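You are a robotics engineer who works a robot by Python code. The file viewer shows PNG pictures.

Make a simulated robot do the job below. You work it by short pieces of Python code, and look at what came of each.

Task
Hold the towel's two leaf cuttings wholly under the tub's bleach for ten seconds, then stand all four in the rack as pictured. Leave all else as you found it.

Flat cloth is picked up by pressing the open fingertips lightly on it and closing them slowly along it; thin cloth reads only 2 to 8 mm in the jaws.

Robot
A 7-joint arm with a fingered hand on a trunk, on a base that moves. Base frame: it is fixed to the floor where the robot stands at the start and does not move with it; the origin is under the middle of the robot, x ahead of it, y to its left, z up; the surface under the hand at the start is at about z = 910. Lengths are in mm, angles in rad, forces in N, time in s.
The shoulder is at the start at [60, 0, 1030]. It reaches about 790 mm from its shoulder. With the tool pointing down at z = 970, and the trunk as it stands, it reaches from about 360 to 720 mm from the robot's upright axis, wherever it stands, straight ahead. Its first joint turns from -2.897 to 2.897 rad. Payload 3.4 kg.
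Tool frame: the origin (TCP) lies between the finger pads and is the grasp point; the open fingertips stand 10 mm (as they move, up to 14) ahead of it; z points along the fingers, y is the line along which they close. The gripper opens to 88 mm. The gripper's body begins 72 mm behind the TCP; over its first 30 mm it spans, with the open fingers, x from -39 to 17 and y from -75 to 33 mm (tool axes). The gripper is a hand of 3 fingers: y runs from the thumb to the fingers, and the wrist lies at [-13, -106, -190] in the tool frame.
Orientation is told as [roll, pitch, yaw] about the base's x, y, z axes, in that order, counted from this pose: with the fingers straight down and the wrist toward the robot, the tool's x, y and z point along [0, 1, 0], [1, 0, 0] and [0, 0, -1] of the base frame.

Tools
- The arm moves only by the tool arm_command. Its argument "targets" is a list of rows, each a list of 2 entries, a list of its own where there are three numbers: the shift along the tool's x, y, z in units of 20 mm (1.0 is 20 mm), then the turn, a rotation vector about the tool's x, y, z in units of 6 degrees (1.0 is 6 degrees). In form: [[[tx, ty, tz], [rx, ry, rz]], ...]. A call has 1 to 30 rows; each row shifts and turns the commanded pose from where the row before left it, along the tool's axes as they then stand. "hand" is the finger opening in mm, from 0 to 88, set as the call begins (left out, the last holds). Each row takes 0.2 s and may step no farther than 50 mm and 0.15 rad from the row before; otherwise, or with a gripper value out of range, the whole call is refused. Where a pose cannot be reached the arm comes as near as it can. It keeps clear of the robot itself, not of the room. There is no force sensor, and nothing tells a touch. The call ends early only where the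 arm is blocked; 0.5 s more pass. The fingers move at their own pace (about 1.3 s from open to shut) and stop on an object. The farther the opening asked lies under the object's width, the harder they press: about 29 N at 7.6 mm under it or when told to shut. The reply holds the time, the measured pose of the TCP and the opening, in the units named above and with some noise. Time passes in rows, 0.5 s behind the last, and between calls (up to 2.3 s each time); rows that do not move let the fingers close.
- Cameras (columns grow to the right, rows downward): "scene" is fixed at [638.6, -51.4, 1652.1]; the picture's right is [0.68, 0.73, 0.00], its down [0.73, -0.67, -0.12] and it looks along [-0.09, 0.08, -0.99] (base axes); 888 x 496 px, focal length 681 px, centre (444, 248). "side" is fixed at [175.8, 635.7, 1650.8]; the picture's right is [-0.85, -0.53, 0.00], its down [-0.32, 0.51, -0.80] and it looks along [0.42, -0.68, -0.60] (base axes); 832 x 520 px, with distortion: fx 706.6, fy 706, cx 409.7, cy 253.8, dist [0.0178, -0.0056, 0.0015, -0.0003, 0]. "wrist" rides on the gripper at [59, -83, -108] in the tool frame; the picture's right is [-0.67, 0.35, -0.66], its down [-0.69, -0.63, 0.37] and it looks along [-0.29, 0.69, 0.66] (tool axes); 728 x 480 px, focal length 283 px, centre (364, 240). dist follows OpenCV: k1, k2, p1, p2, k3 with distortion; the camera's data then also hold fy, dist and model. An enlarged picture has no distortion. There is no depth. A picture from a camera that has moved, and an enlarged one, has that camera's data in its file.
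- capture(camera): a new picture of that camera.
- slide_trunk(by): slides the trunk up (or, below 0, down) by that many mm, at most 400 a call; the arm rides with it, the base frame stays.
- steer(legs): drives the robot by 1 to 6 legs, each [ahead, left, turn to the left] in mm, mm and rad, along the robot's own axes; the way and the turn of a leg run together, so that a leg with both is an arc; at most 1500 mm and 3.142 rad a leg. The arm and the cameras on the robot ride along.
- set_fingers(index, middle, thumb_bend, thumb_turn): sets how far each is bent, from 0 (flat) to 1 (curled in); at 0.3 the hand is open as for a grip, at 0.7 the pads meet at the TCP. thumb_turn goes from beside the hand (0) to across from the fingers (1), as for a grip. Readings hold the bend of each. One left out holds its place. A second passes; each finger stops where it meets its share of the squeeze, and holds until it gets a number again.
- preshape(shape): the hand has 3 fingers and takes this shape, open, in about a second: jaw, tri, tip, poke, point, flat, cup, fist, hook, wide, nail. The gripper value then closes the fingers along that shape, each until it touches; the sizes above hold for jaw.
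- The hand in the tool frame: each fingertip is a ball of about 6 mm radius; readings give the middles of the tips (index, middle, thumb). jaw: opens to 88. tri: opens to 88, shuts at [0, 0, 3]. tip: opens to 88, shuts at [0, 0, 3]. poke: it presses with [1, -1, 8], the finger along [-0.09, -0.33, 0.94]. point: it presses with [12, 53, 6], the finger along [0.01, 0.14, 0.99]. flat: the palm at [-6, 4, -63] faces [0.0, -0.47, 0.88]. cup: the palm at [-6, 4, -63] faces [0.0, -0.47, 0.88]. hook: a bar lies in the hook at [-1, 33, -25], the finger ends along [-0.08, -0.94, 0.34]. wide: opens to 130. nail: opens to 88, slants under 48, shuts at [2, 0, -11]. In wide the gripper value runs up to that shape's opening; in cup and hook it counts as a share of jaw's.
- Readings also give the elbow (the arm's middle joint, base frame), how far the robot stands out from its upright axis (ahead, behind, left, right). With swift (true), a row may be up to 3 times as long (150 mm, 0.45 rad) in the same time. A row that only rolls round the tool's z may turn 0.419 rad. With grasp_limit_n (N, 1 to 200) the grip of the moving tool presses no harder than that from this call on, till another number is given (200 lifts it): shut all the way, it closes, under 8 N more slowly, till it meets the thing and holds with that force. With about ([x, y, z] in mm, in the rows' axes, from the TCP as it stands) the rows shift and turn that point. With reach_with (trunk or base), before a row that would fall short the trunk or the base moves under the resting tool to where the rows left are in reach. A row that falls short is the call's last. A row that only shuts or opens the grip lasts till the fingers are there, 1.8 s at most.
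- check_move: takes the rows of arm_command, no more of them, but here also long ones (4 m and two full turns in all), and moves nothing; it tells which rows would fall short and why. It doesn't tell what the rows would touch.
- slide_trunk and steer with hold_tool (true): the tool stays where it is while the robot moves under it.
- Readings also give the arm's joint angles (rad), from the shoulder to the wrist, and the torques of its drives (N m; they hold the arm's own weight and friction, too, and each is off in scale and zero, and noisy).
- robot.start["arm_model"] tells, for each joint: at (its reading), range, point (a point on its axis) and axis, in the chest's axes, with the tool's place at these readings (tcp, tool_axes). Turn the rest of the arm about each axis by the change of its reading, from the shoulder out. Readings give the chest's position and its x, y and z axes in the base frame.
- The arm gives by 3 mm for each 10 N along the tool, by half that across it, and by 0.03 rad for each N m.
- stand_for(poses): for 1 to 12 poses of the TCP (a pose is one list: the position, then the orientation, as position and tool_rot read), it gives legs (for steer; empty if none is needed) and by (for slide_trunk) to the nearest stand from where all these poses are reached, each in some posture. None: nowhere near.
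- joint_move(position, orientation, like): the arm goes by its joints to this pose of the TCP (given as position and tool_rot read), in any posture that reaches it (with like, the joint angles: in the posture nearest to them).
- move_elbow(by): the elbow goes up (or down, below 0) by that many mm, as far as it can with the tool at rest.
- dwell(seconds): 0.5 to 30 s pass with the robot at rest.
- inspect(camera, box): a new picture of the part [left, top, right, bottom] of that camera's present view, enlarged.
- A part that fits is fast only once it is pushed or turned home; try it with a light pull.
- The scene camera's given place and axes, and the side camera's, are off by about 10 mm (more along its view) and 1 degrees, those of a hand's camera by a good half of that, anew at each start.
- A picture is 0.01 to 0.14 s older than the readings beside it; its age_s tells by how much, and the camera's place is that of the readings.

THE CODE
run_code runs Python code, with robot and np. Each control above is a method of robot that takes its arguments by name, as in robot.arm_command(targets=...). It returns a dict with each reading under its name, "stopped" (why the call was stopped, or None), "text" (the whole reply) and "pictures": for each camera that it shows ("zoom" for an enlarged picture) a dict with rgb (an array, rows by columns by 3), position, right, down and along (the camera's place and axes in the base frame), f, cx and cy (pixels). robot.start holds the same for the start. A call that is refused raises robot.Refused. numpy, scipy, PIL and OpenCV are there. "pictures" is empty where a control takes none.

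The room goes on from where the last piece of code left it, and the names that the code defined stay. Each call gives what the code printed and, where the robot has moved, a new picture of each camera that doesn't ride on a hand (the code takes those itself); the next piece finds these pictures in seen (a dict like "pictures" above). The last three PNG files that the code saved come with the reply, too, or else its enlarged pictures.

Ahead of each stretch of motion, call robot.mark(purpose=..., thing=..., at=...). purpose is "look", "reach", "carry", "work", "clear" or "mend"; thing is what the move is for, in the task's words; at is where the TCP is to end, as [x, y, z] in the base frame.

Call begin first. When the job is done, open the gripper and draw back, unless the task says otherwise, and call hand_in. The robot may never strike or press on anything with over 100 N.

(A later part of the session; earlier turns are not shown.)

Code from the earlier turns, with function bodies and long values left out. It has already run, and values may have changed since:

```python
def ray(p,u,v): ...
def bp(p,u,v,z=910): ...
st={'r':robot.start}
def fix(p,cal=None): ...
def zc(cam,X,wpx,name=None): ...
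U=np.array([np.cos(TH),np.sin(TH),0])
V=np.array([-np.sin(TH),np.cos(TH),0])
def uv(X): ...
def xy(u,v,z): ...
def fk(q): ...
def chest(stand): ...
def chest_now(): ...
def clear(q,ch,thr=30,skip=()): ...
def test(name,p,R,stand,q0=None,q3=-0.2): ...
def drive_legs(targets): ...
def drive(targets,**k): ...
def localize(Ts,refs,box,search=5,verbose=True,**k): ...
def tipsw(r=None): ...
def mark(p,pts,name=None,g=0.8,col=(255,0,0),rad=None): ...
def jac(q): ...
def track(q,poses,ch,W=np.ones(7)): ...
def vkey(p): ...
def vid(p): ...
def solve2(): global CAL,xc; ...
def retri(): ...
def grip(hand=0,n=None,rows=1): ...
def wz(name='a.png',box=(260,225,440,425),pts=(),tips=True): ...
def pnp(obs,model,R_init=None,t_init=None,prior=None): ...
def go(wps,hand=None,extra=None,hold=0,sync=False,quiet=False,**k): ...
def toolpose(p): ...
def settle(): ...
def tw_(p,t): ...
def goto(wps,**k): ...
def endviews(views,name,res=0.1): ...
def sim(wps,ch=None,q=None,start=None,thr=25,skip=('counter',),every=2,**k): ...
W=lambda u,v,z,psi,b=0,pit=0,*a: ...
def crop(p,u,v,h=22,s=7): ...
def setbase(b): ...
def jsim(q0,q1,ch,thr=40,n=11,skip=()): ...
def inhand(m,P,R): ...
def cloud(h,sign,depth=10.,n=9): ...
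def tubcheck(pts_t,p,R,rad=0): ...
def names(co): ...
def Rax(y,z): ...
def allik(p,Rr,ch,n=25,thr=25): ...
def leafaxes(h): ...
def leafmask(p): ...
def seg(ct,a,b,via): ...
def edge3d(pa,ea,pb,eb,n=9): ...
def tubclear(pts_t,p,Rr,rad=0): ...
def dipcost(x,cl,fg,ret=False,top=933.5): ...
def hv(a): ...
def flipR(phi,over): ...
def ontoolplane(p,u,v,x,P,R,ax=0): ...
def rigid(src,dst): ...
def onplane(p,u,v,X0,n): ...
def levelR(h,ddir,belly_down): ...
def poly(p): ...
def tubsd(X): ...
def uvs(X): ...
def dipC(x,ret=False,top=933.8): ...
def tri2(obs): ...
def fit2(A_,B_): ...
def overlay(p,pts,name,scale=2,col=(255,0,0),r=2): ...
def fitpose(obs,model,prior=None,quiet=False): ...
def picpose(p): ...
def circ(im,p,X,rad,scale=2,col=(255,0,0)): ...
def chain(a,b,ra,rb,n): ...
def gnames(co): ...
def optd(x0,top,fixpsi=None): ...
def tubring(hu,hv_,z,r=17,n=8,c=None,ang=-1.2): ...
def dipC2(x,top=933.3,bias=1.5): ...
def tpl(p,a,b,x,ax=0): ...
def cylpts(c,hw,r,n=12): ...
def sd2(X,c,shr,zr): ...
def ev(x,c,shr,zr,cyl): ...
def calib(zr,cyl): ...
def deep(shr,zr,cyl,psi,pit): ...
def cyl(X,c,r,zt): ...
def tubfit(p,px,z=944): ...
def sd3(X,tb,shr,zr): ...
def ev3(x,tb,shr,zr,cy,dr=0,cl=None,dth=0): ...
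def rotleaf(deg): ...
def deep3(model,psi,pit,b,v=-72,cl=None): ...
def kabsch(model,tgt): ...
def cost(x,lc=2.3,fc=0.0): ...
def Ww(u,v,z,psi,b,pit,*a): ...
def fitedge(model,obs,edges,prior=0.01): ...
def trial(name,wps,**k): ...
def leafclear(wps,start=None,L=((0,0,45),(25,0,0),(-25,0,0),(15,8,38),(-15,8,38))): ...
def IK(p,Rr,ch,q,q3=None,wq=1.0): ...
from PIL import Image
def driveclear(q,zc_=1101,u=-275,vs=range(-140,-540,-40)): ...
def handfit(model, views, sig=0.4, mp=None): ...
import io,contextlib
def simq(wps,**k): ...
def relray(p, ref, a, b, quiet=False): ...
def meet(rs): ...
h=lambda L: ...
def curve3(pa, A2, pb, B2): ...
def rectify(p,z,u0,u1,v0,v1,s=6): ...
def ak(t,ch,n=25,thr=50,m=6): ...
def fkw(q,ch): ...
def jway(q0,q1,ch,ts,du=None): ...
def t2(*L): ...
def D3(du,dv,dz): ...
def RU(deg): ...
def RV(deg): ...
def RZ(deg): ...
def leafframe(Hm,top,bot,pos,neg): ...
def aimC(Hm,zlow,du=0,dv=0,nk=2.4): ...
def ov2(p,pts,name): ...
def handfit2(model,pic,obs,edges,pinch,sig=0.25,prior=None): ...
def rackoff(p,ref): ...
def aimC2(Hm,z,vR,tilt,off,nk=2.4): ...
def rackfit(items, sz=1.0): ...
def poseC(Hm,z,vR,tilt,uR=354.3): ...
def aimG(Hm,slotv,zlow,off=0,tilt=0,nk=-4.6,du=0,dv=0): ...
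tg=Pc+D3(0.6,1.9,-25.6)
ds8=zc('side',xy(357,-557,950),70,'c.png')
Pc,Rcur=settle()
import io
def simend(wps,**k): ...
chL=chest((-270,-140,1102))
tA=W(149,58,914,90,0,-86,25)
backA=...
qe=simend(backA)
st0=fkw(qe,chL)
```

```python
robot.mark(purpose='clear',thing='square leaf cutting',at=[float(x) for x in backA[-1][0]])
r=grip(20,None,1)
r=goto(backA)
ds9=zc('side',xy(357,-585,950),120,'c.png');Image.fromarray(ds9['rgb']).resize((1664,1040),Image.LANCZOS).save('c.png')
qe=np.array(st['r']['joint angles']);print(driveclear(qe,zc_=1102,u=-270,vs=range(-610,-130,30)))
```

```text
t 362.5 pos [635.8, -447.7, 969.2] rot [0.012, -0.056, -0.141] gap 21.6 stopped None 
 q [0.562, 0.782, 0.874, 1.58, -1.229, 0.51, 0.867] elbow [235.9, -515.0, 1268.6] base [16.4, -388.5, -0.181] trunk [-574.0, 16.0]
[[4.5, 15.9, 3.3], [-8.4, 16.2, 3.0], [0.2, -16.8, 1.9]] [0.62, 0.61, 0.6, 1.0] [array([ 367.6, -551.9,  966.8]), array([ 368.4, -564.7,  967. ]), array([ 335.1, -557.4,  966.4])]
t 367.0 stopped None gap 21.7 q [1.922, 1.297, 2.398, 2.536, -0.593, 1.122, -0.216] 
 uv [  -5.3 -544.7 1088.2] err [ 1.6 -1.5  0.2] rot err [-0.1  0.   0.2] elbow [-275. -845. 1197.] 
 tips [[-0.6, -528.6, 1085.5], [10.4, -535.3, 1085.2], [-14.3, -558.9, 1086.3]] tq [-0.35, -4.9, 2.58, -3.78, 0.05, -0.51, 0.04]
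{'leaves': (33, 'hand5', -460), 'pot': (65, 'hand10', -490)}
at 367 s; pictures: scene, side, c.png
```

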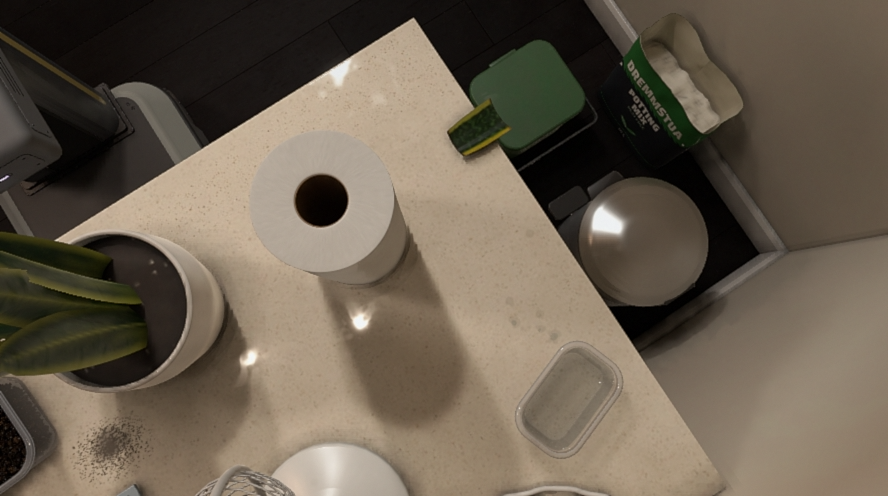

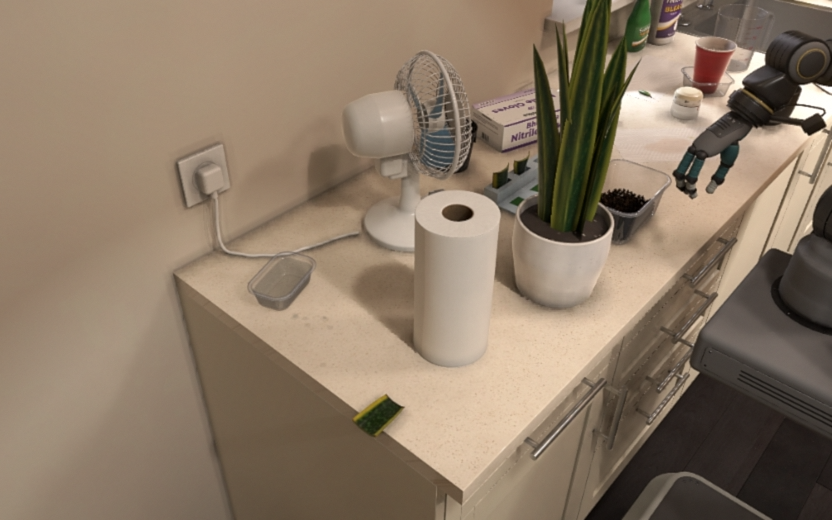

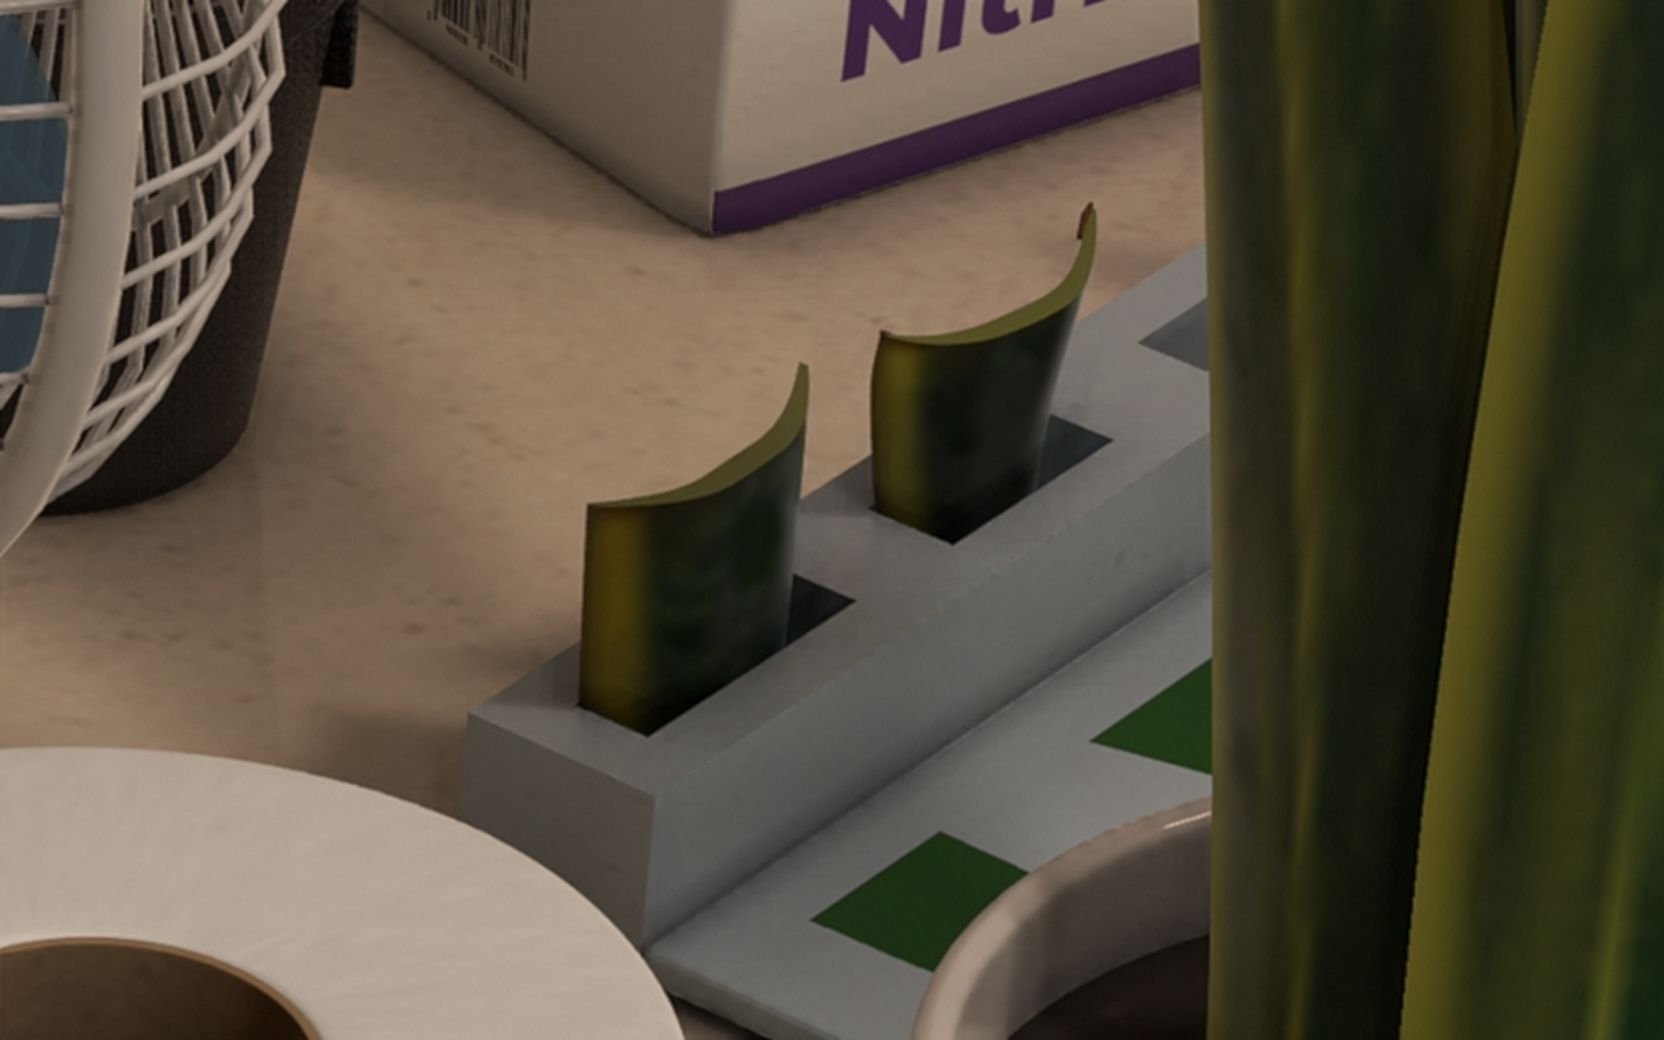

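```python
zA=zc('scene',xy(149,-7,915),135,'a.png');zA2=zc('side',xy(149,-7,915),100,'b.png')
Image.fromarray(zA['rgb']).resize((1776,992),Image.LANCZOS).save('a.png');Image.fromarray(zA2['rgb']).resize((1664,1040),Image.LANCZOS).save('b.png')
robot.mark(purpose='reach',thing='oblong leaf cutting',at=[float(x) for x in tA[0]])
r=drive([(-274,-135,0)])
```

```text
[[-6.034, 474.523, 0.001]]
t 369.9 pos [364.8, 98.0, 1087.1] rot [-0.002, 0.002, 0.841] gap 21.7 stopped None 
 q [1.92, 1.295, 2.396, 2.534, -0.595, 1.121, -0.218] elbow [48.5, -150.0, 1195.4] base [94.8, 77.8, -0.174] trunk [-574.0, 16.0]
base uv [-274.5 -136.7    0. ] dh 0.0058 [305.0, 268.0, 278.0, 313.0]
at 370 s; pictures: scene, side, a.png, b.png
```

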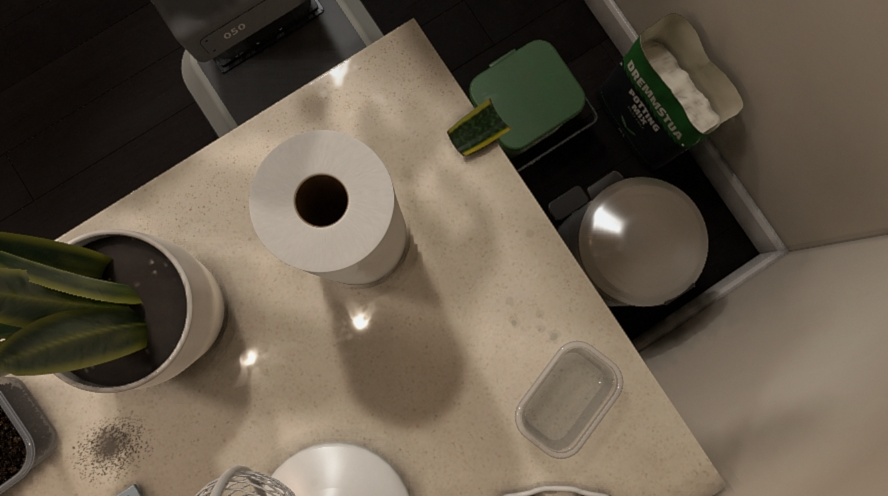

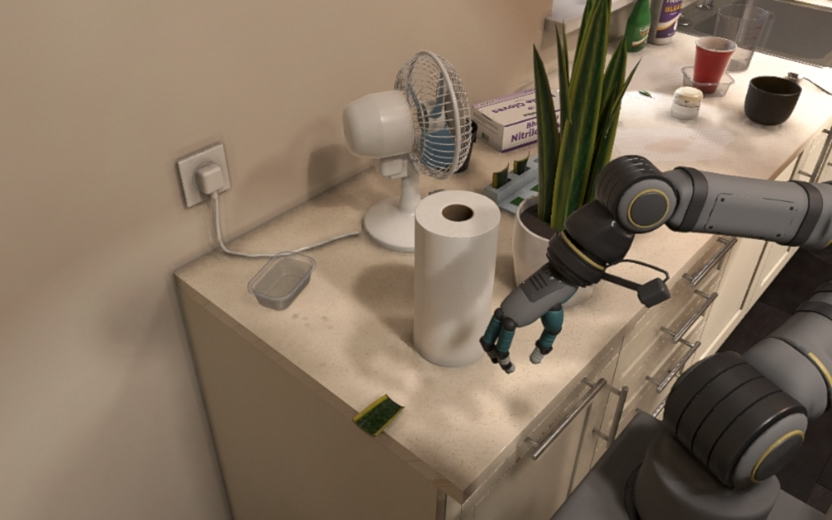

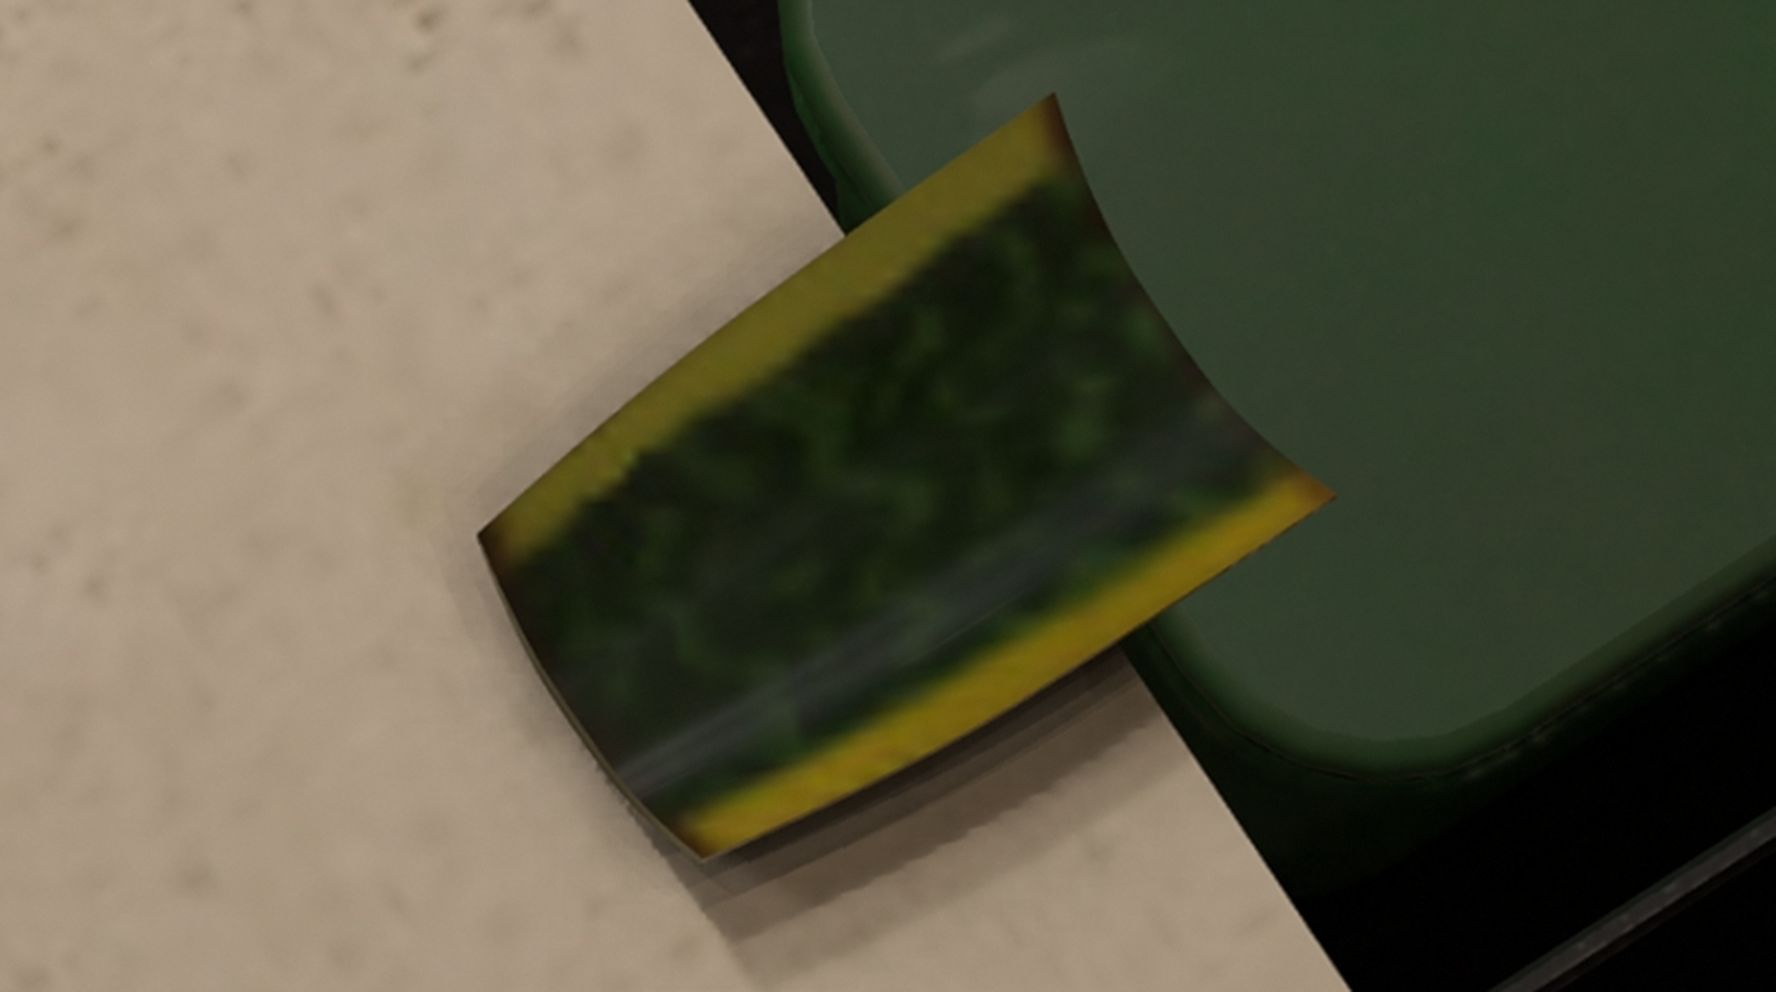

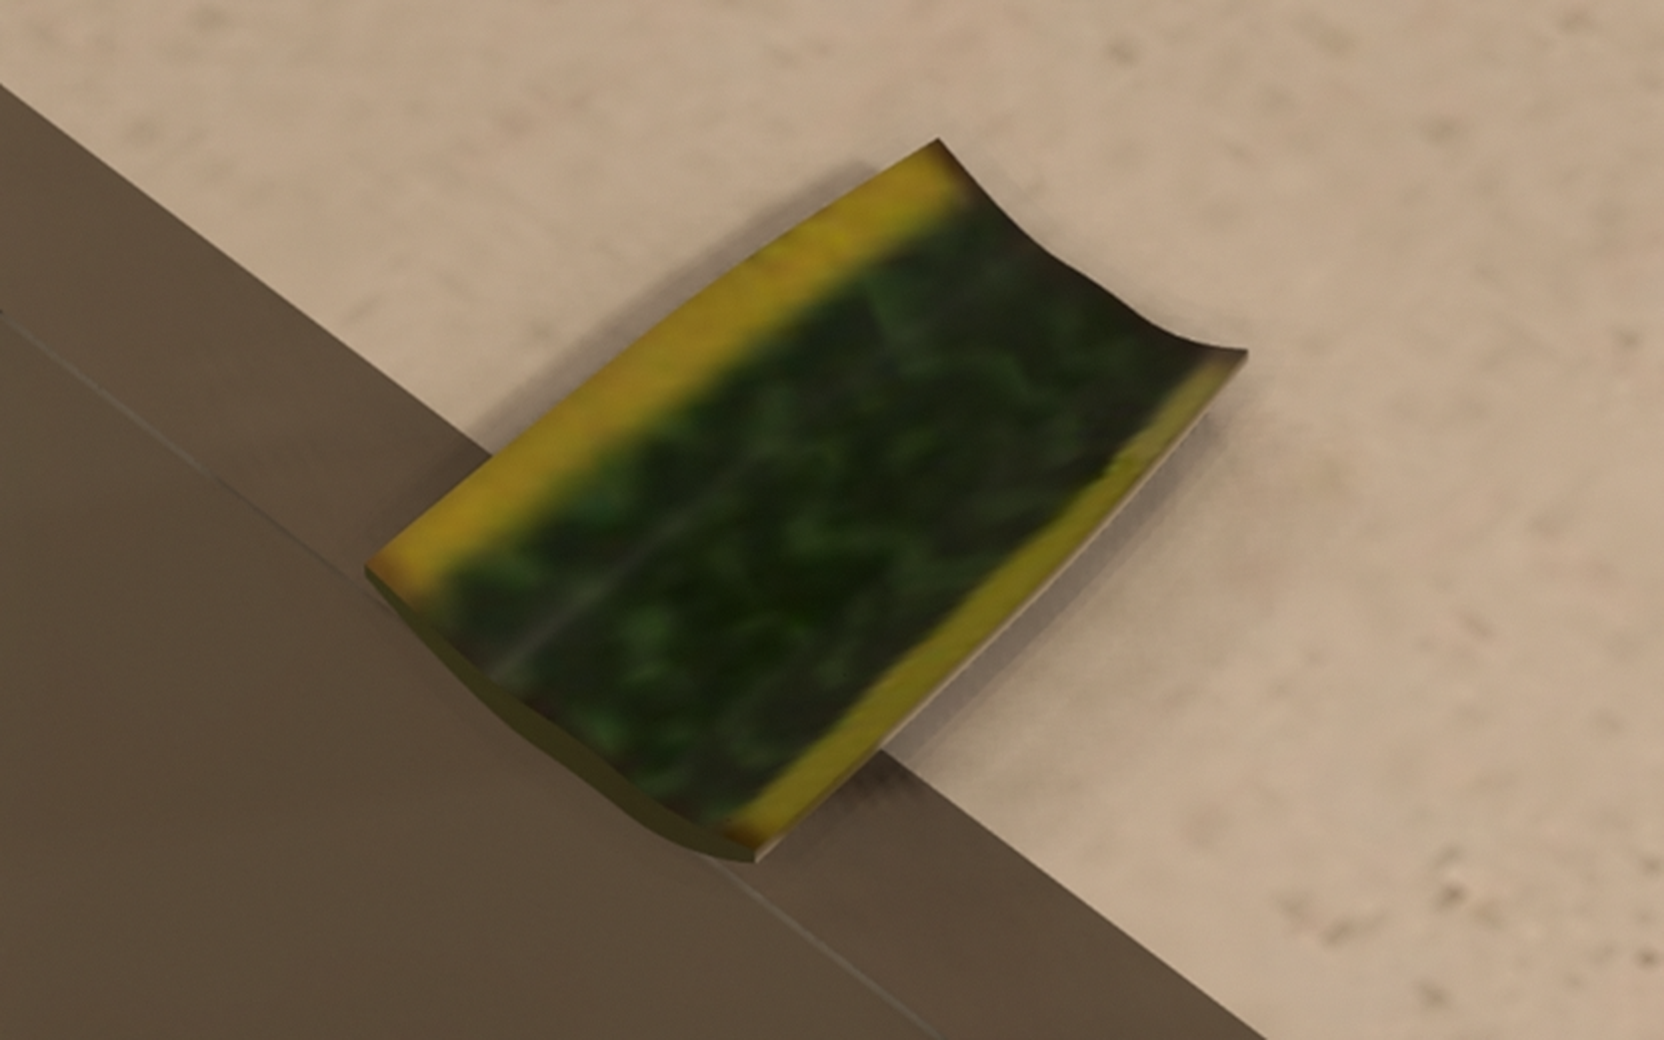

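```python
A3={}
for k,a,b in [('tR',(1055,92),(754,852)),('tL',(1337,496),(366,567)),('bR',(476,538),(1247,351)),('bL',(704,859),(939,138))]:
    X,e=t2((zA,*a),(zA2,*b));A3[k]=X;print(k,uv(X),e)
Tt=curve3(zA,[(1085,172),(1115,240),(1160,315),(1215,390),(1275,447)],zA2,[(754,851),(700,830),(640,790),(590,745),(540,712),(490,678),(440,632),(400,596),(366,566)])
Bb=curve3(zA,[(508,603),(552,683),(602,755),(652,808)],zA2,[(1247,351),(1200,345),(1150,322),(1100,285),(1040,245),(990,197),(939,138)])
for i,X in enumerate(Tt): A3['T%d'%i]=X;print('T',uv(X))
for i,X in enumerate(Bb): A3['B%d'%i]=X;print('B',uv(X))
Rs=curve3(zA,[(950,162),(846,235),(720,328),(600,427)],zA2,[(754,852),(880,744),(1000,628),(1120,505),(1247,353)])
Ls=curve3(zA,[(1230,568),(1120,640),(980,725),(840,797)],zA2,[(366,567),(492,455),(600,368),(720,275),(830,203),(939,138)])
for i,(a,b) in enumerate(zip(Ls,Rs)): A3['L%d'%i]=a;A3['R%d'%i]=b;print(uv(a),uv(b))
print('underside',[uv(onplane(fix(zA2),a/2,b/2,A3['T2'],V)) if False else None for a,b in []])
for a,b in [(650,828),(600,790),(540,745),(490,710)]:
    o,d=ray(fix(zA2),a/2,b/2);t=((A3['T2']-o)@V)/(d@V);print('under',uv(o+t*d))
print('edge',uv(bp(fix(zA),846/2,235/2,910)),uv(bp(fix(zA),1350/2,990/2,910)))
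setbase((-274.5,-136.7,1102))
tA=W(148,50,912.5,90,0,-88,22)
wA=[W(70,10,1080,72,0,-25),W(135,58,1000,86,0,-62),W(148,62,935,90,0,-84),tA]
sim(wA,thr=50,every=2,skip=())
sim(wA+[W(148,14,912,90,0,-88,10)],thr=50,every=100,skip=())
```

```text
tR [128.3  23.  919.9] [0.14, 0.14]
tL [170.3  23.7 919.6] [0.23, 0.23]
bR [134.  -39.2 919.6] [0.1, 0.1]
bL [167.5 -38.3 920. ] [0.25, 0.25]
T [134.8  22.3 916.4]
T [140.8  21.6 914.6]
T [148.3  21.2 914.5]
T [156.2  21.6 914.3]
T [163.6  22.5 916.8]
B [139.5 -39.4 916. ]
B [146.9 -39.7 914.1]
B [154.4 -39.5 914.3]
B [160.9 -38.9 916.4]
[170.7  12.8 919.6] [128.5  12.3 919.5]
[170.8   1.6 919.6] [129.    1.5 919.2]
[170.6 -12.3 919.6] [130.  -11.9 919.5]
[169.4 -25.6 919.8] [131.6 -25.  919. ]
underside []
under [141.5  21.2 909.9]
under [147.   21.2 909.9]
under [153.6  21.2 909.7]
under [159.2  21.2 909.3]
edge [126.9   3.6 910. ] [205.2   3.4 910. ]
0 [1.84, 1.19, 2.37, 2.48, -0.6, 1.1, -0.21] e0 [-256. -366. 1221.] [ -40. -148. 1282.] {}
2 [1.48, 0.83, 2.16, 2.22, -0.58, 1.12, -0.25] e0 [-174. -310. 1292.] [  28.  -71. 1294.] {}
4 [0.99, 0.57, 1.75, 1.92, -0.52, 1.23, -0.37] e0 [-116. -229. 1324.] [  85.    7. 1290.] {}
6 [0.46, 0.61, 1.33, 1.73, -0.66, 1.37, -0.35] e0 [ -65. -173. 1311.] [ 117.   75. 1257.] {}
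8 [0.08, 0.8, 1.09, 1.49, -0.84, 1.58, -0.35] e0 [ -19. -119. 1272.] [ 143.  141. 1212.] {}
10 [-0.18, 1.0, 0.92, 1.26, -1.0, 1.75, -0.39] e0 [   2.  -65. 1225.] [ 158.  196. 1150.] {}
12 [-0.38, 1.2, 0.77, 1.04, -1.13, 1.88, -0.45] e0 [   5.  -17. 1172.] [ 160.  234. 1071.] {}
14 [-0.43, 1.3, 0.71, 0.99, -1.17, 1.9, -0.45] e0 [   6.   -7. 1147.] [ 161.  236. 1025.] {}
rows 15 maxerr 0.0 max dq [0.3 0.2 0.2 0.2 0.1 0.1 0.1] worst {} end [-0.43, 1.3, 0.71, 0.99, -1.17, 1.9, -0.45]
0 [1.83, 1.18, 2.36, 2.48, -0.6, 1.1, -0.21] e0 [-254. -365. 1223.] [ -39. -146. 1282.] {}
17 [-0.31, 1.21, 0.71, 1.19, -1.17, 1.83, -0.4] e0 [  15.  -36. 1169.] [ 161.  200. 1024.] {'counter': (28, 'hand10'), 'cab': (37, 'hand10')}
rows 18 maxerr 0.0 max dq [0.3 0.2 0.2 0.2 0.1 0.1 0.1] worst {'counter': (28, 'hand10', 17), 'cab': (37, 'hand10', 17)} end [-0.31, 1.21, 0.71, 1.19, -1.17, 1.83, -0.4]
at 370 s; pictures: none, as the robot has not moved
```

```python
tA=W(147,48,912.5,91.3,0,-88,22)
wA=[W(70,10,1080,72,0,-25),W(135,58,1000,86,0,-62),W(147,62,935,91,0,-84),tA]
robot.mark(purpose='reach',thing='oblong leaf cutting',at=[float(x) for x in tA[0]])
r=goto(wA)
a1=wz('a.png',box=(250,230,430,400))
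as1=zc('side',xy(149,20,915),110,'b.png');ac1=zc('scene',xy(149,15,915),150,'c.png')
Image.fromarray(as1['rgb']).resize((1664,1040),Image.LANCZOS).save('b.png');Image.fromarray(ac1['rgb']).resize((1776,992),Image.LANCZOS).save('c.png')
```

```text
t 373.4 stopped None gap 21.7 q [-0.426, 1.26, 0.674, 1.045, -1.145, 1.857, -0.449] 
 uv [148.4  49.5 911.3] err [ 1.4  1.5 -1.2] rot err [ 0.1 -0.1  0.1] elbow [   3.   -7. 1156.] 
 tips [[144.0, 47.3, 895.0], [156.9, 47.3, 895.0], [148.3, 47.0, 928.0]] tq [0.09, -12.55, 2.19, -3.28, -0.25, 0.59, -0.1]
at 373 s; pictures: scene, side, a.png, b.png, c.png
```

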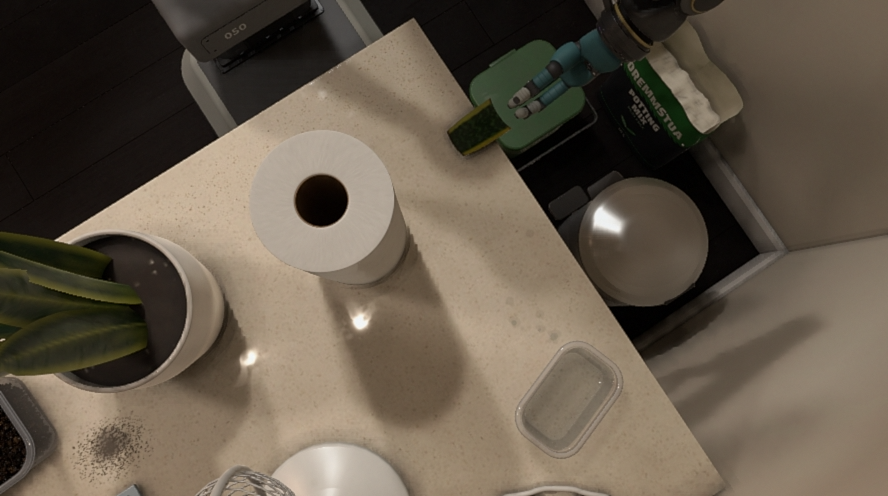

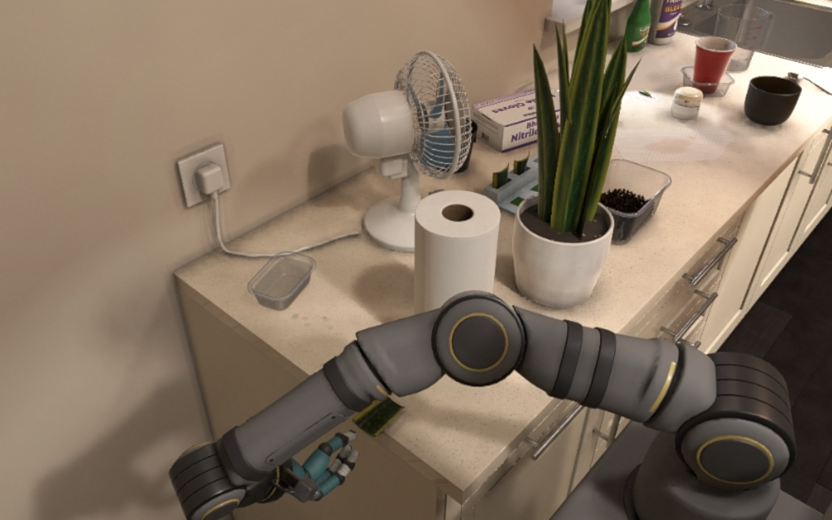

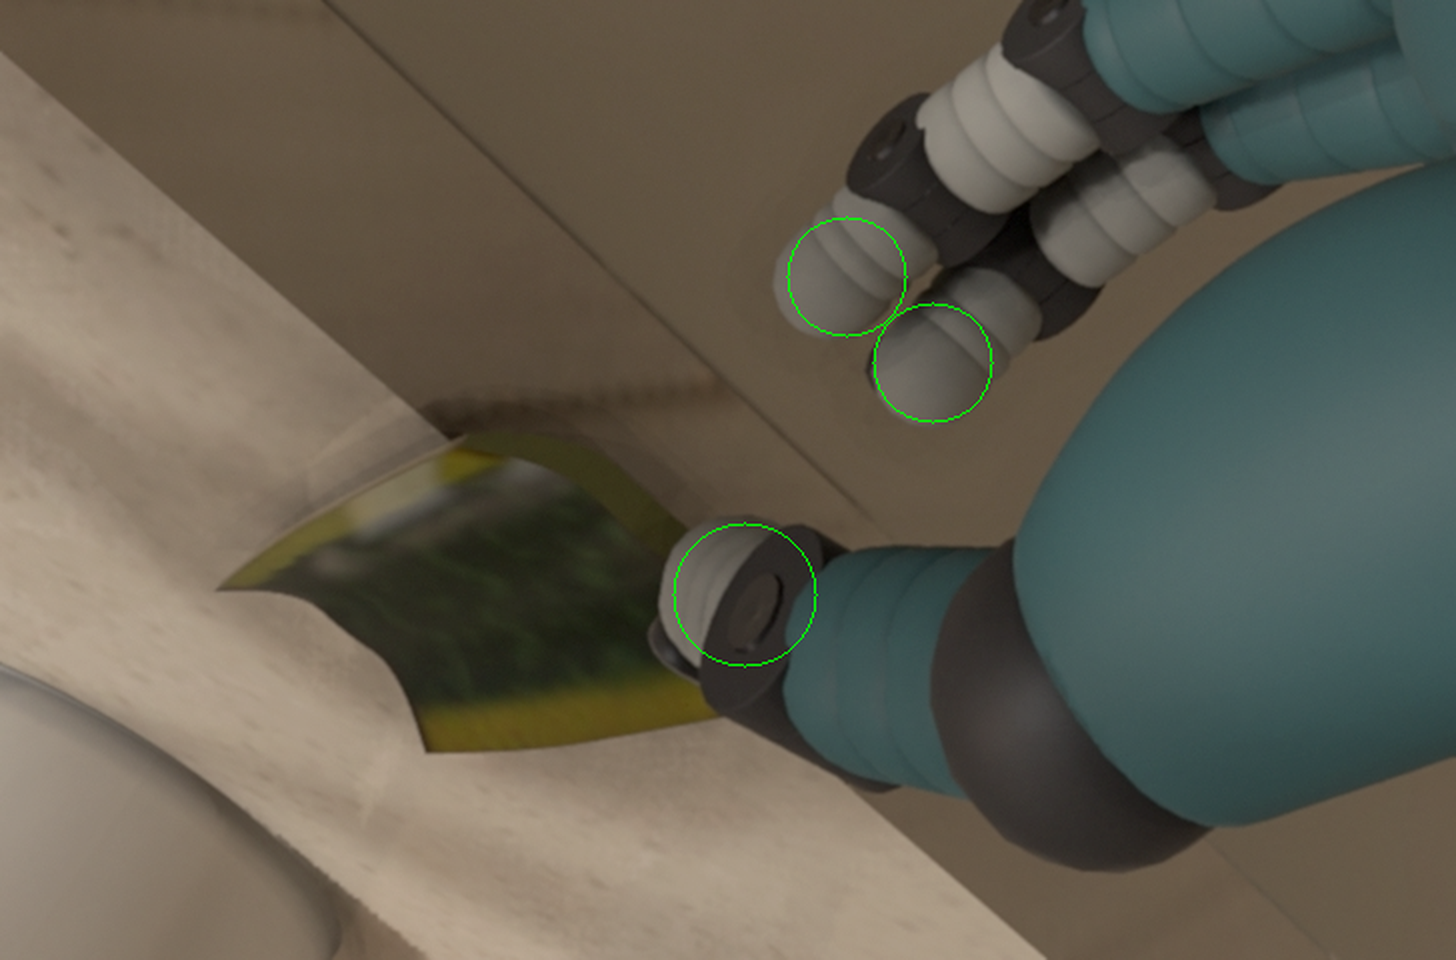

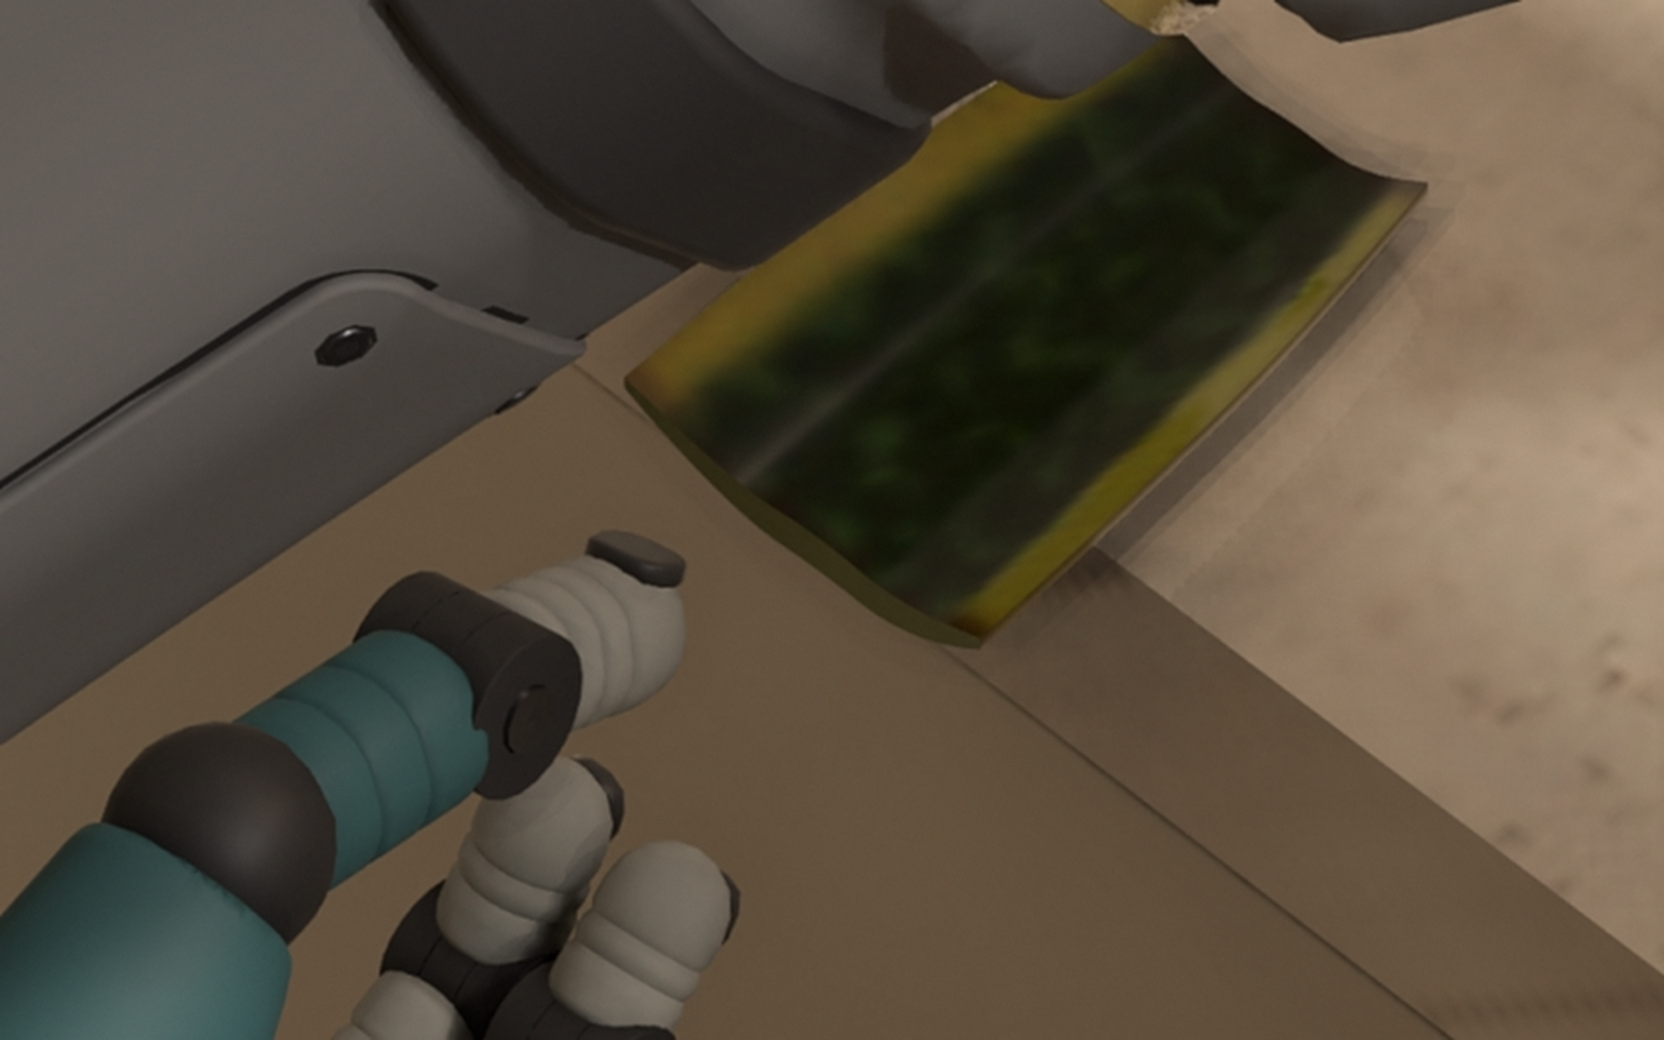

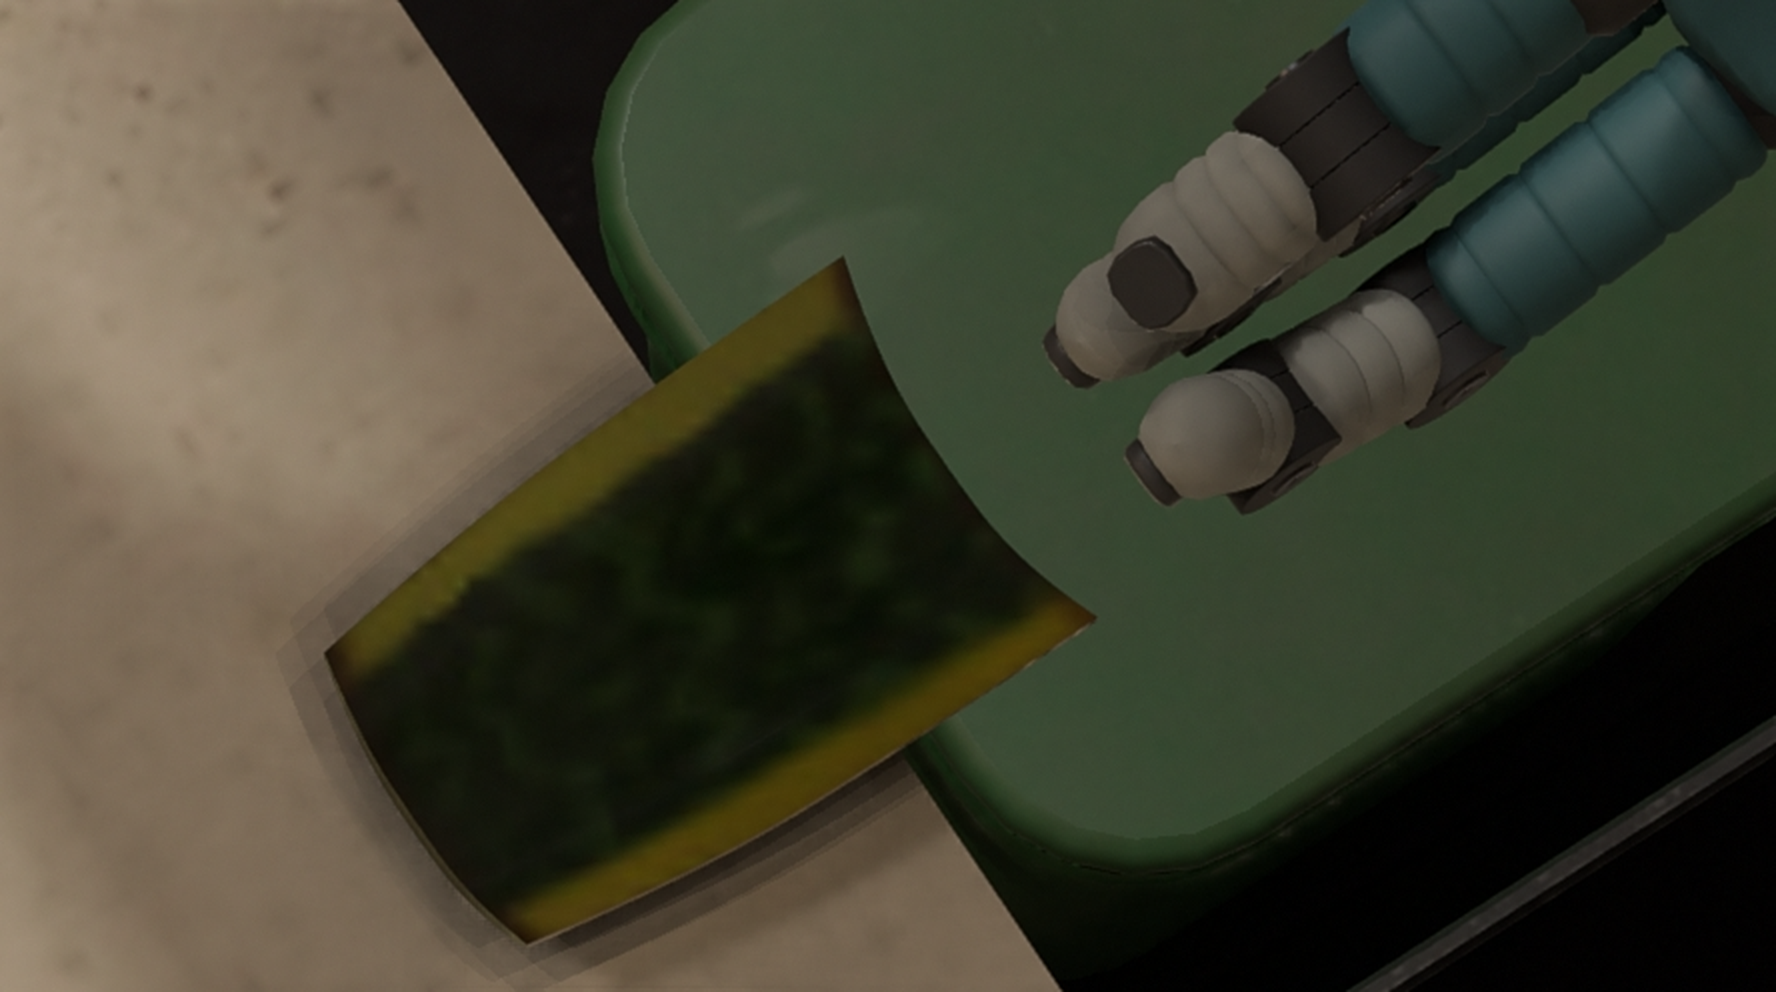

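```python
for k,a,b in [('middle',(1203,437),(548,820)),('index',(1120,319),(668,906)),('thumb',(1180,265),(612,630))]:
    X,e=t2((ac1,*a),(as1,*b));print(k,uv(X),e)
for k,a in [('bR',(215,590)),('bL',(427,753))]:
    o,d=ray(fix(a1),a[0]/2,a[1]/2);d/=np.linalg.norm(d);e=A3[k]-o;e=e-(e@d)*d
    print(k,'model minus ray (u,v,z)',np.round([e@U,e@V,e[2]],1))
```

```text
middle [156.4  48.2 895.4] [0.51, 0.51]
index [142.2  47.8 895.8] [0.59, 0.59]
thumb [147.5  46.9 927.1] [0.31, 0.31]
bR model minus ray (u,v,z) [-0.4  0.4 -1.3]
bL model minus ray (u,v,z) [-0.4  0.2 -1. ]
at 373 s; pictures: none, as the robot has not moved
```

```python
Pc,Rcur=settle()
tg=Pc+D3(0.4,-36.2,0.2)
robot.mark(purpose='reach',thing='oblong leaf cutting',at=[float(x) for x in tg])
r=goto([(tg,Rcur,9)])
a2=wz('a.png',box=(250,230,430,400))
as2=zc('side',xy(149,5,915),110,'b.png');ac2=zc('scene',xy(149,0,915),150,'c.png')
Image.fromarray(as2['rgb']).resize((1664,1040),Image.LANCZOS).save('b.png');Image.fromarray(ac2['rgb']).resize((1776,992),Image.LANCZOS).save('c.png')
```

```text
t 375.8 stopped None gap 21.7 q [-0.316, 1.164, 0.665, 1.246, -1.136, 1.785, -0.412] 
 uv [147.8  13.1 913.9] err [-1.  -0.2  2.5] rot err [ 0.  0. -0.] elbow [  13.  -33. 1177.] 
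 tips [[143.4, 10.9, 897.6], [156.3, 10.9, 897.6], [147.7, 10.6, 930.7]] tq [0.56, -12.82, 2.6, -2.53, -0.15, 0.52, -0.02]
at 376 s; pictures: scene, side, a.png, b.png, c.png
```

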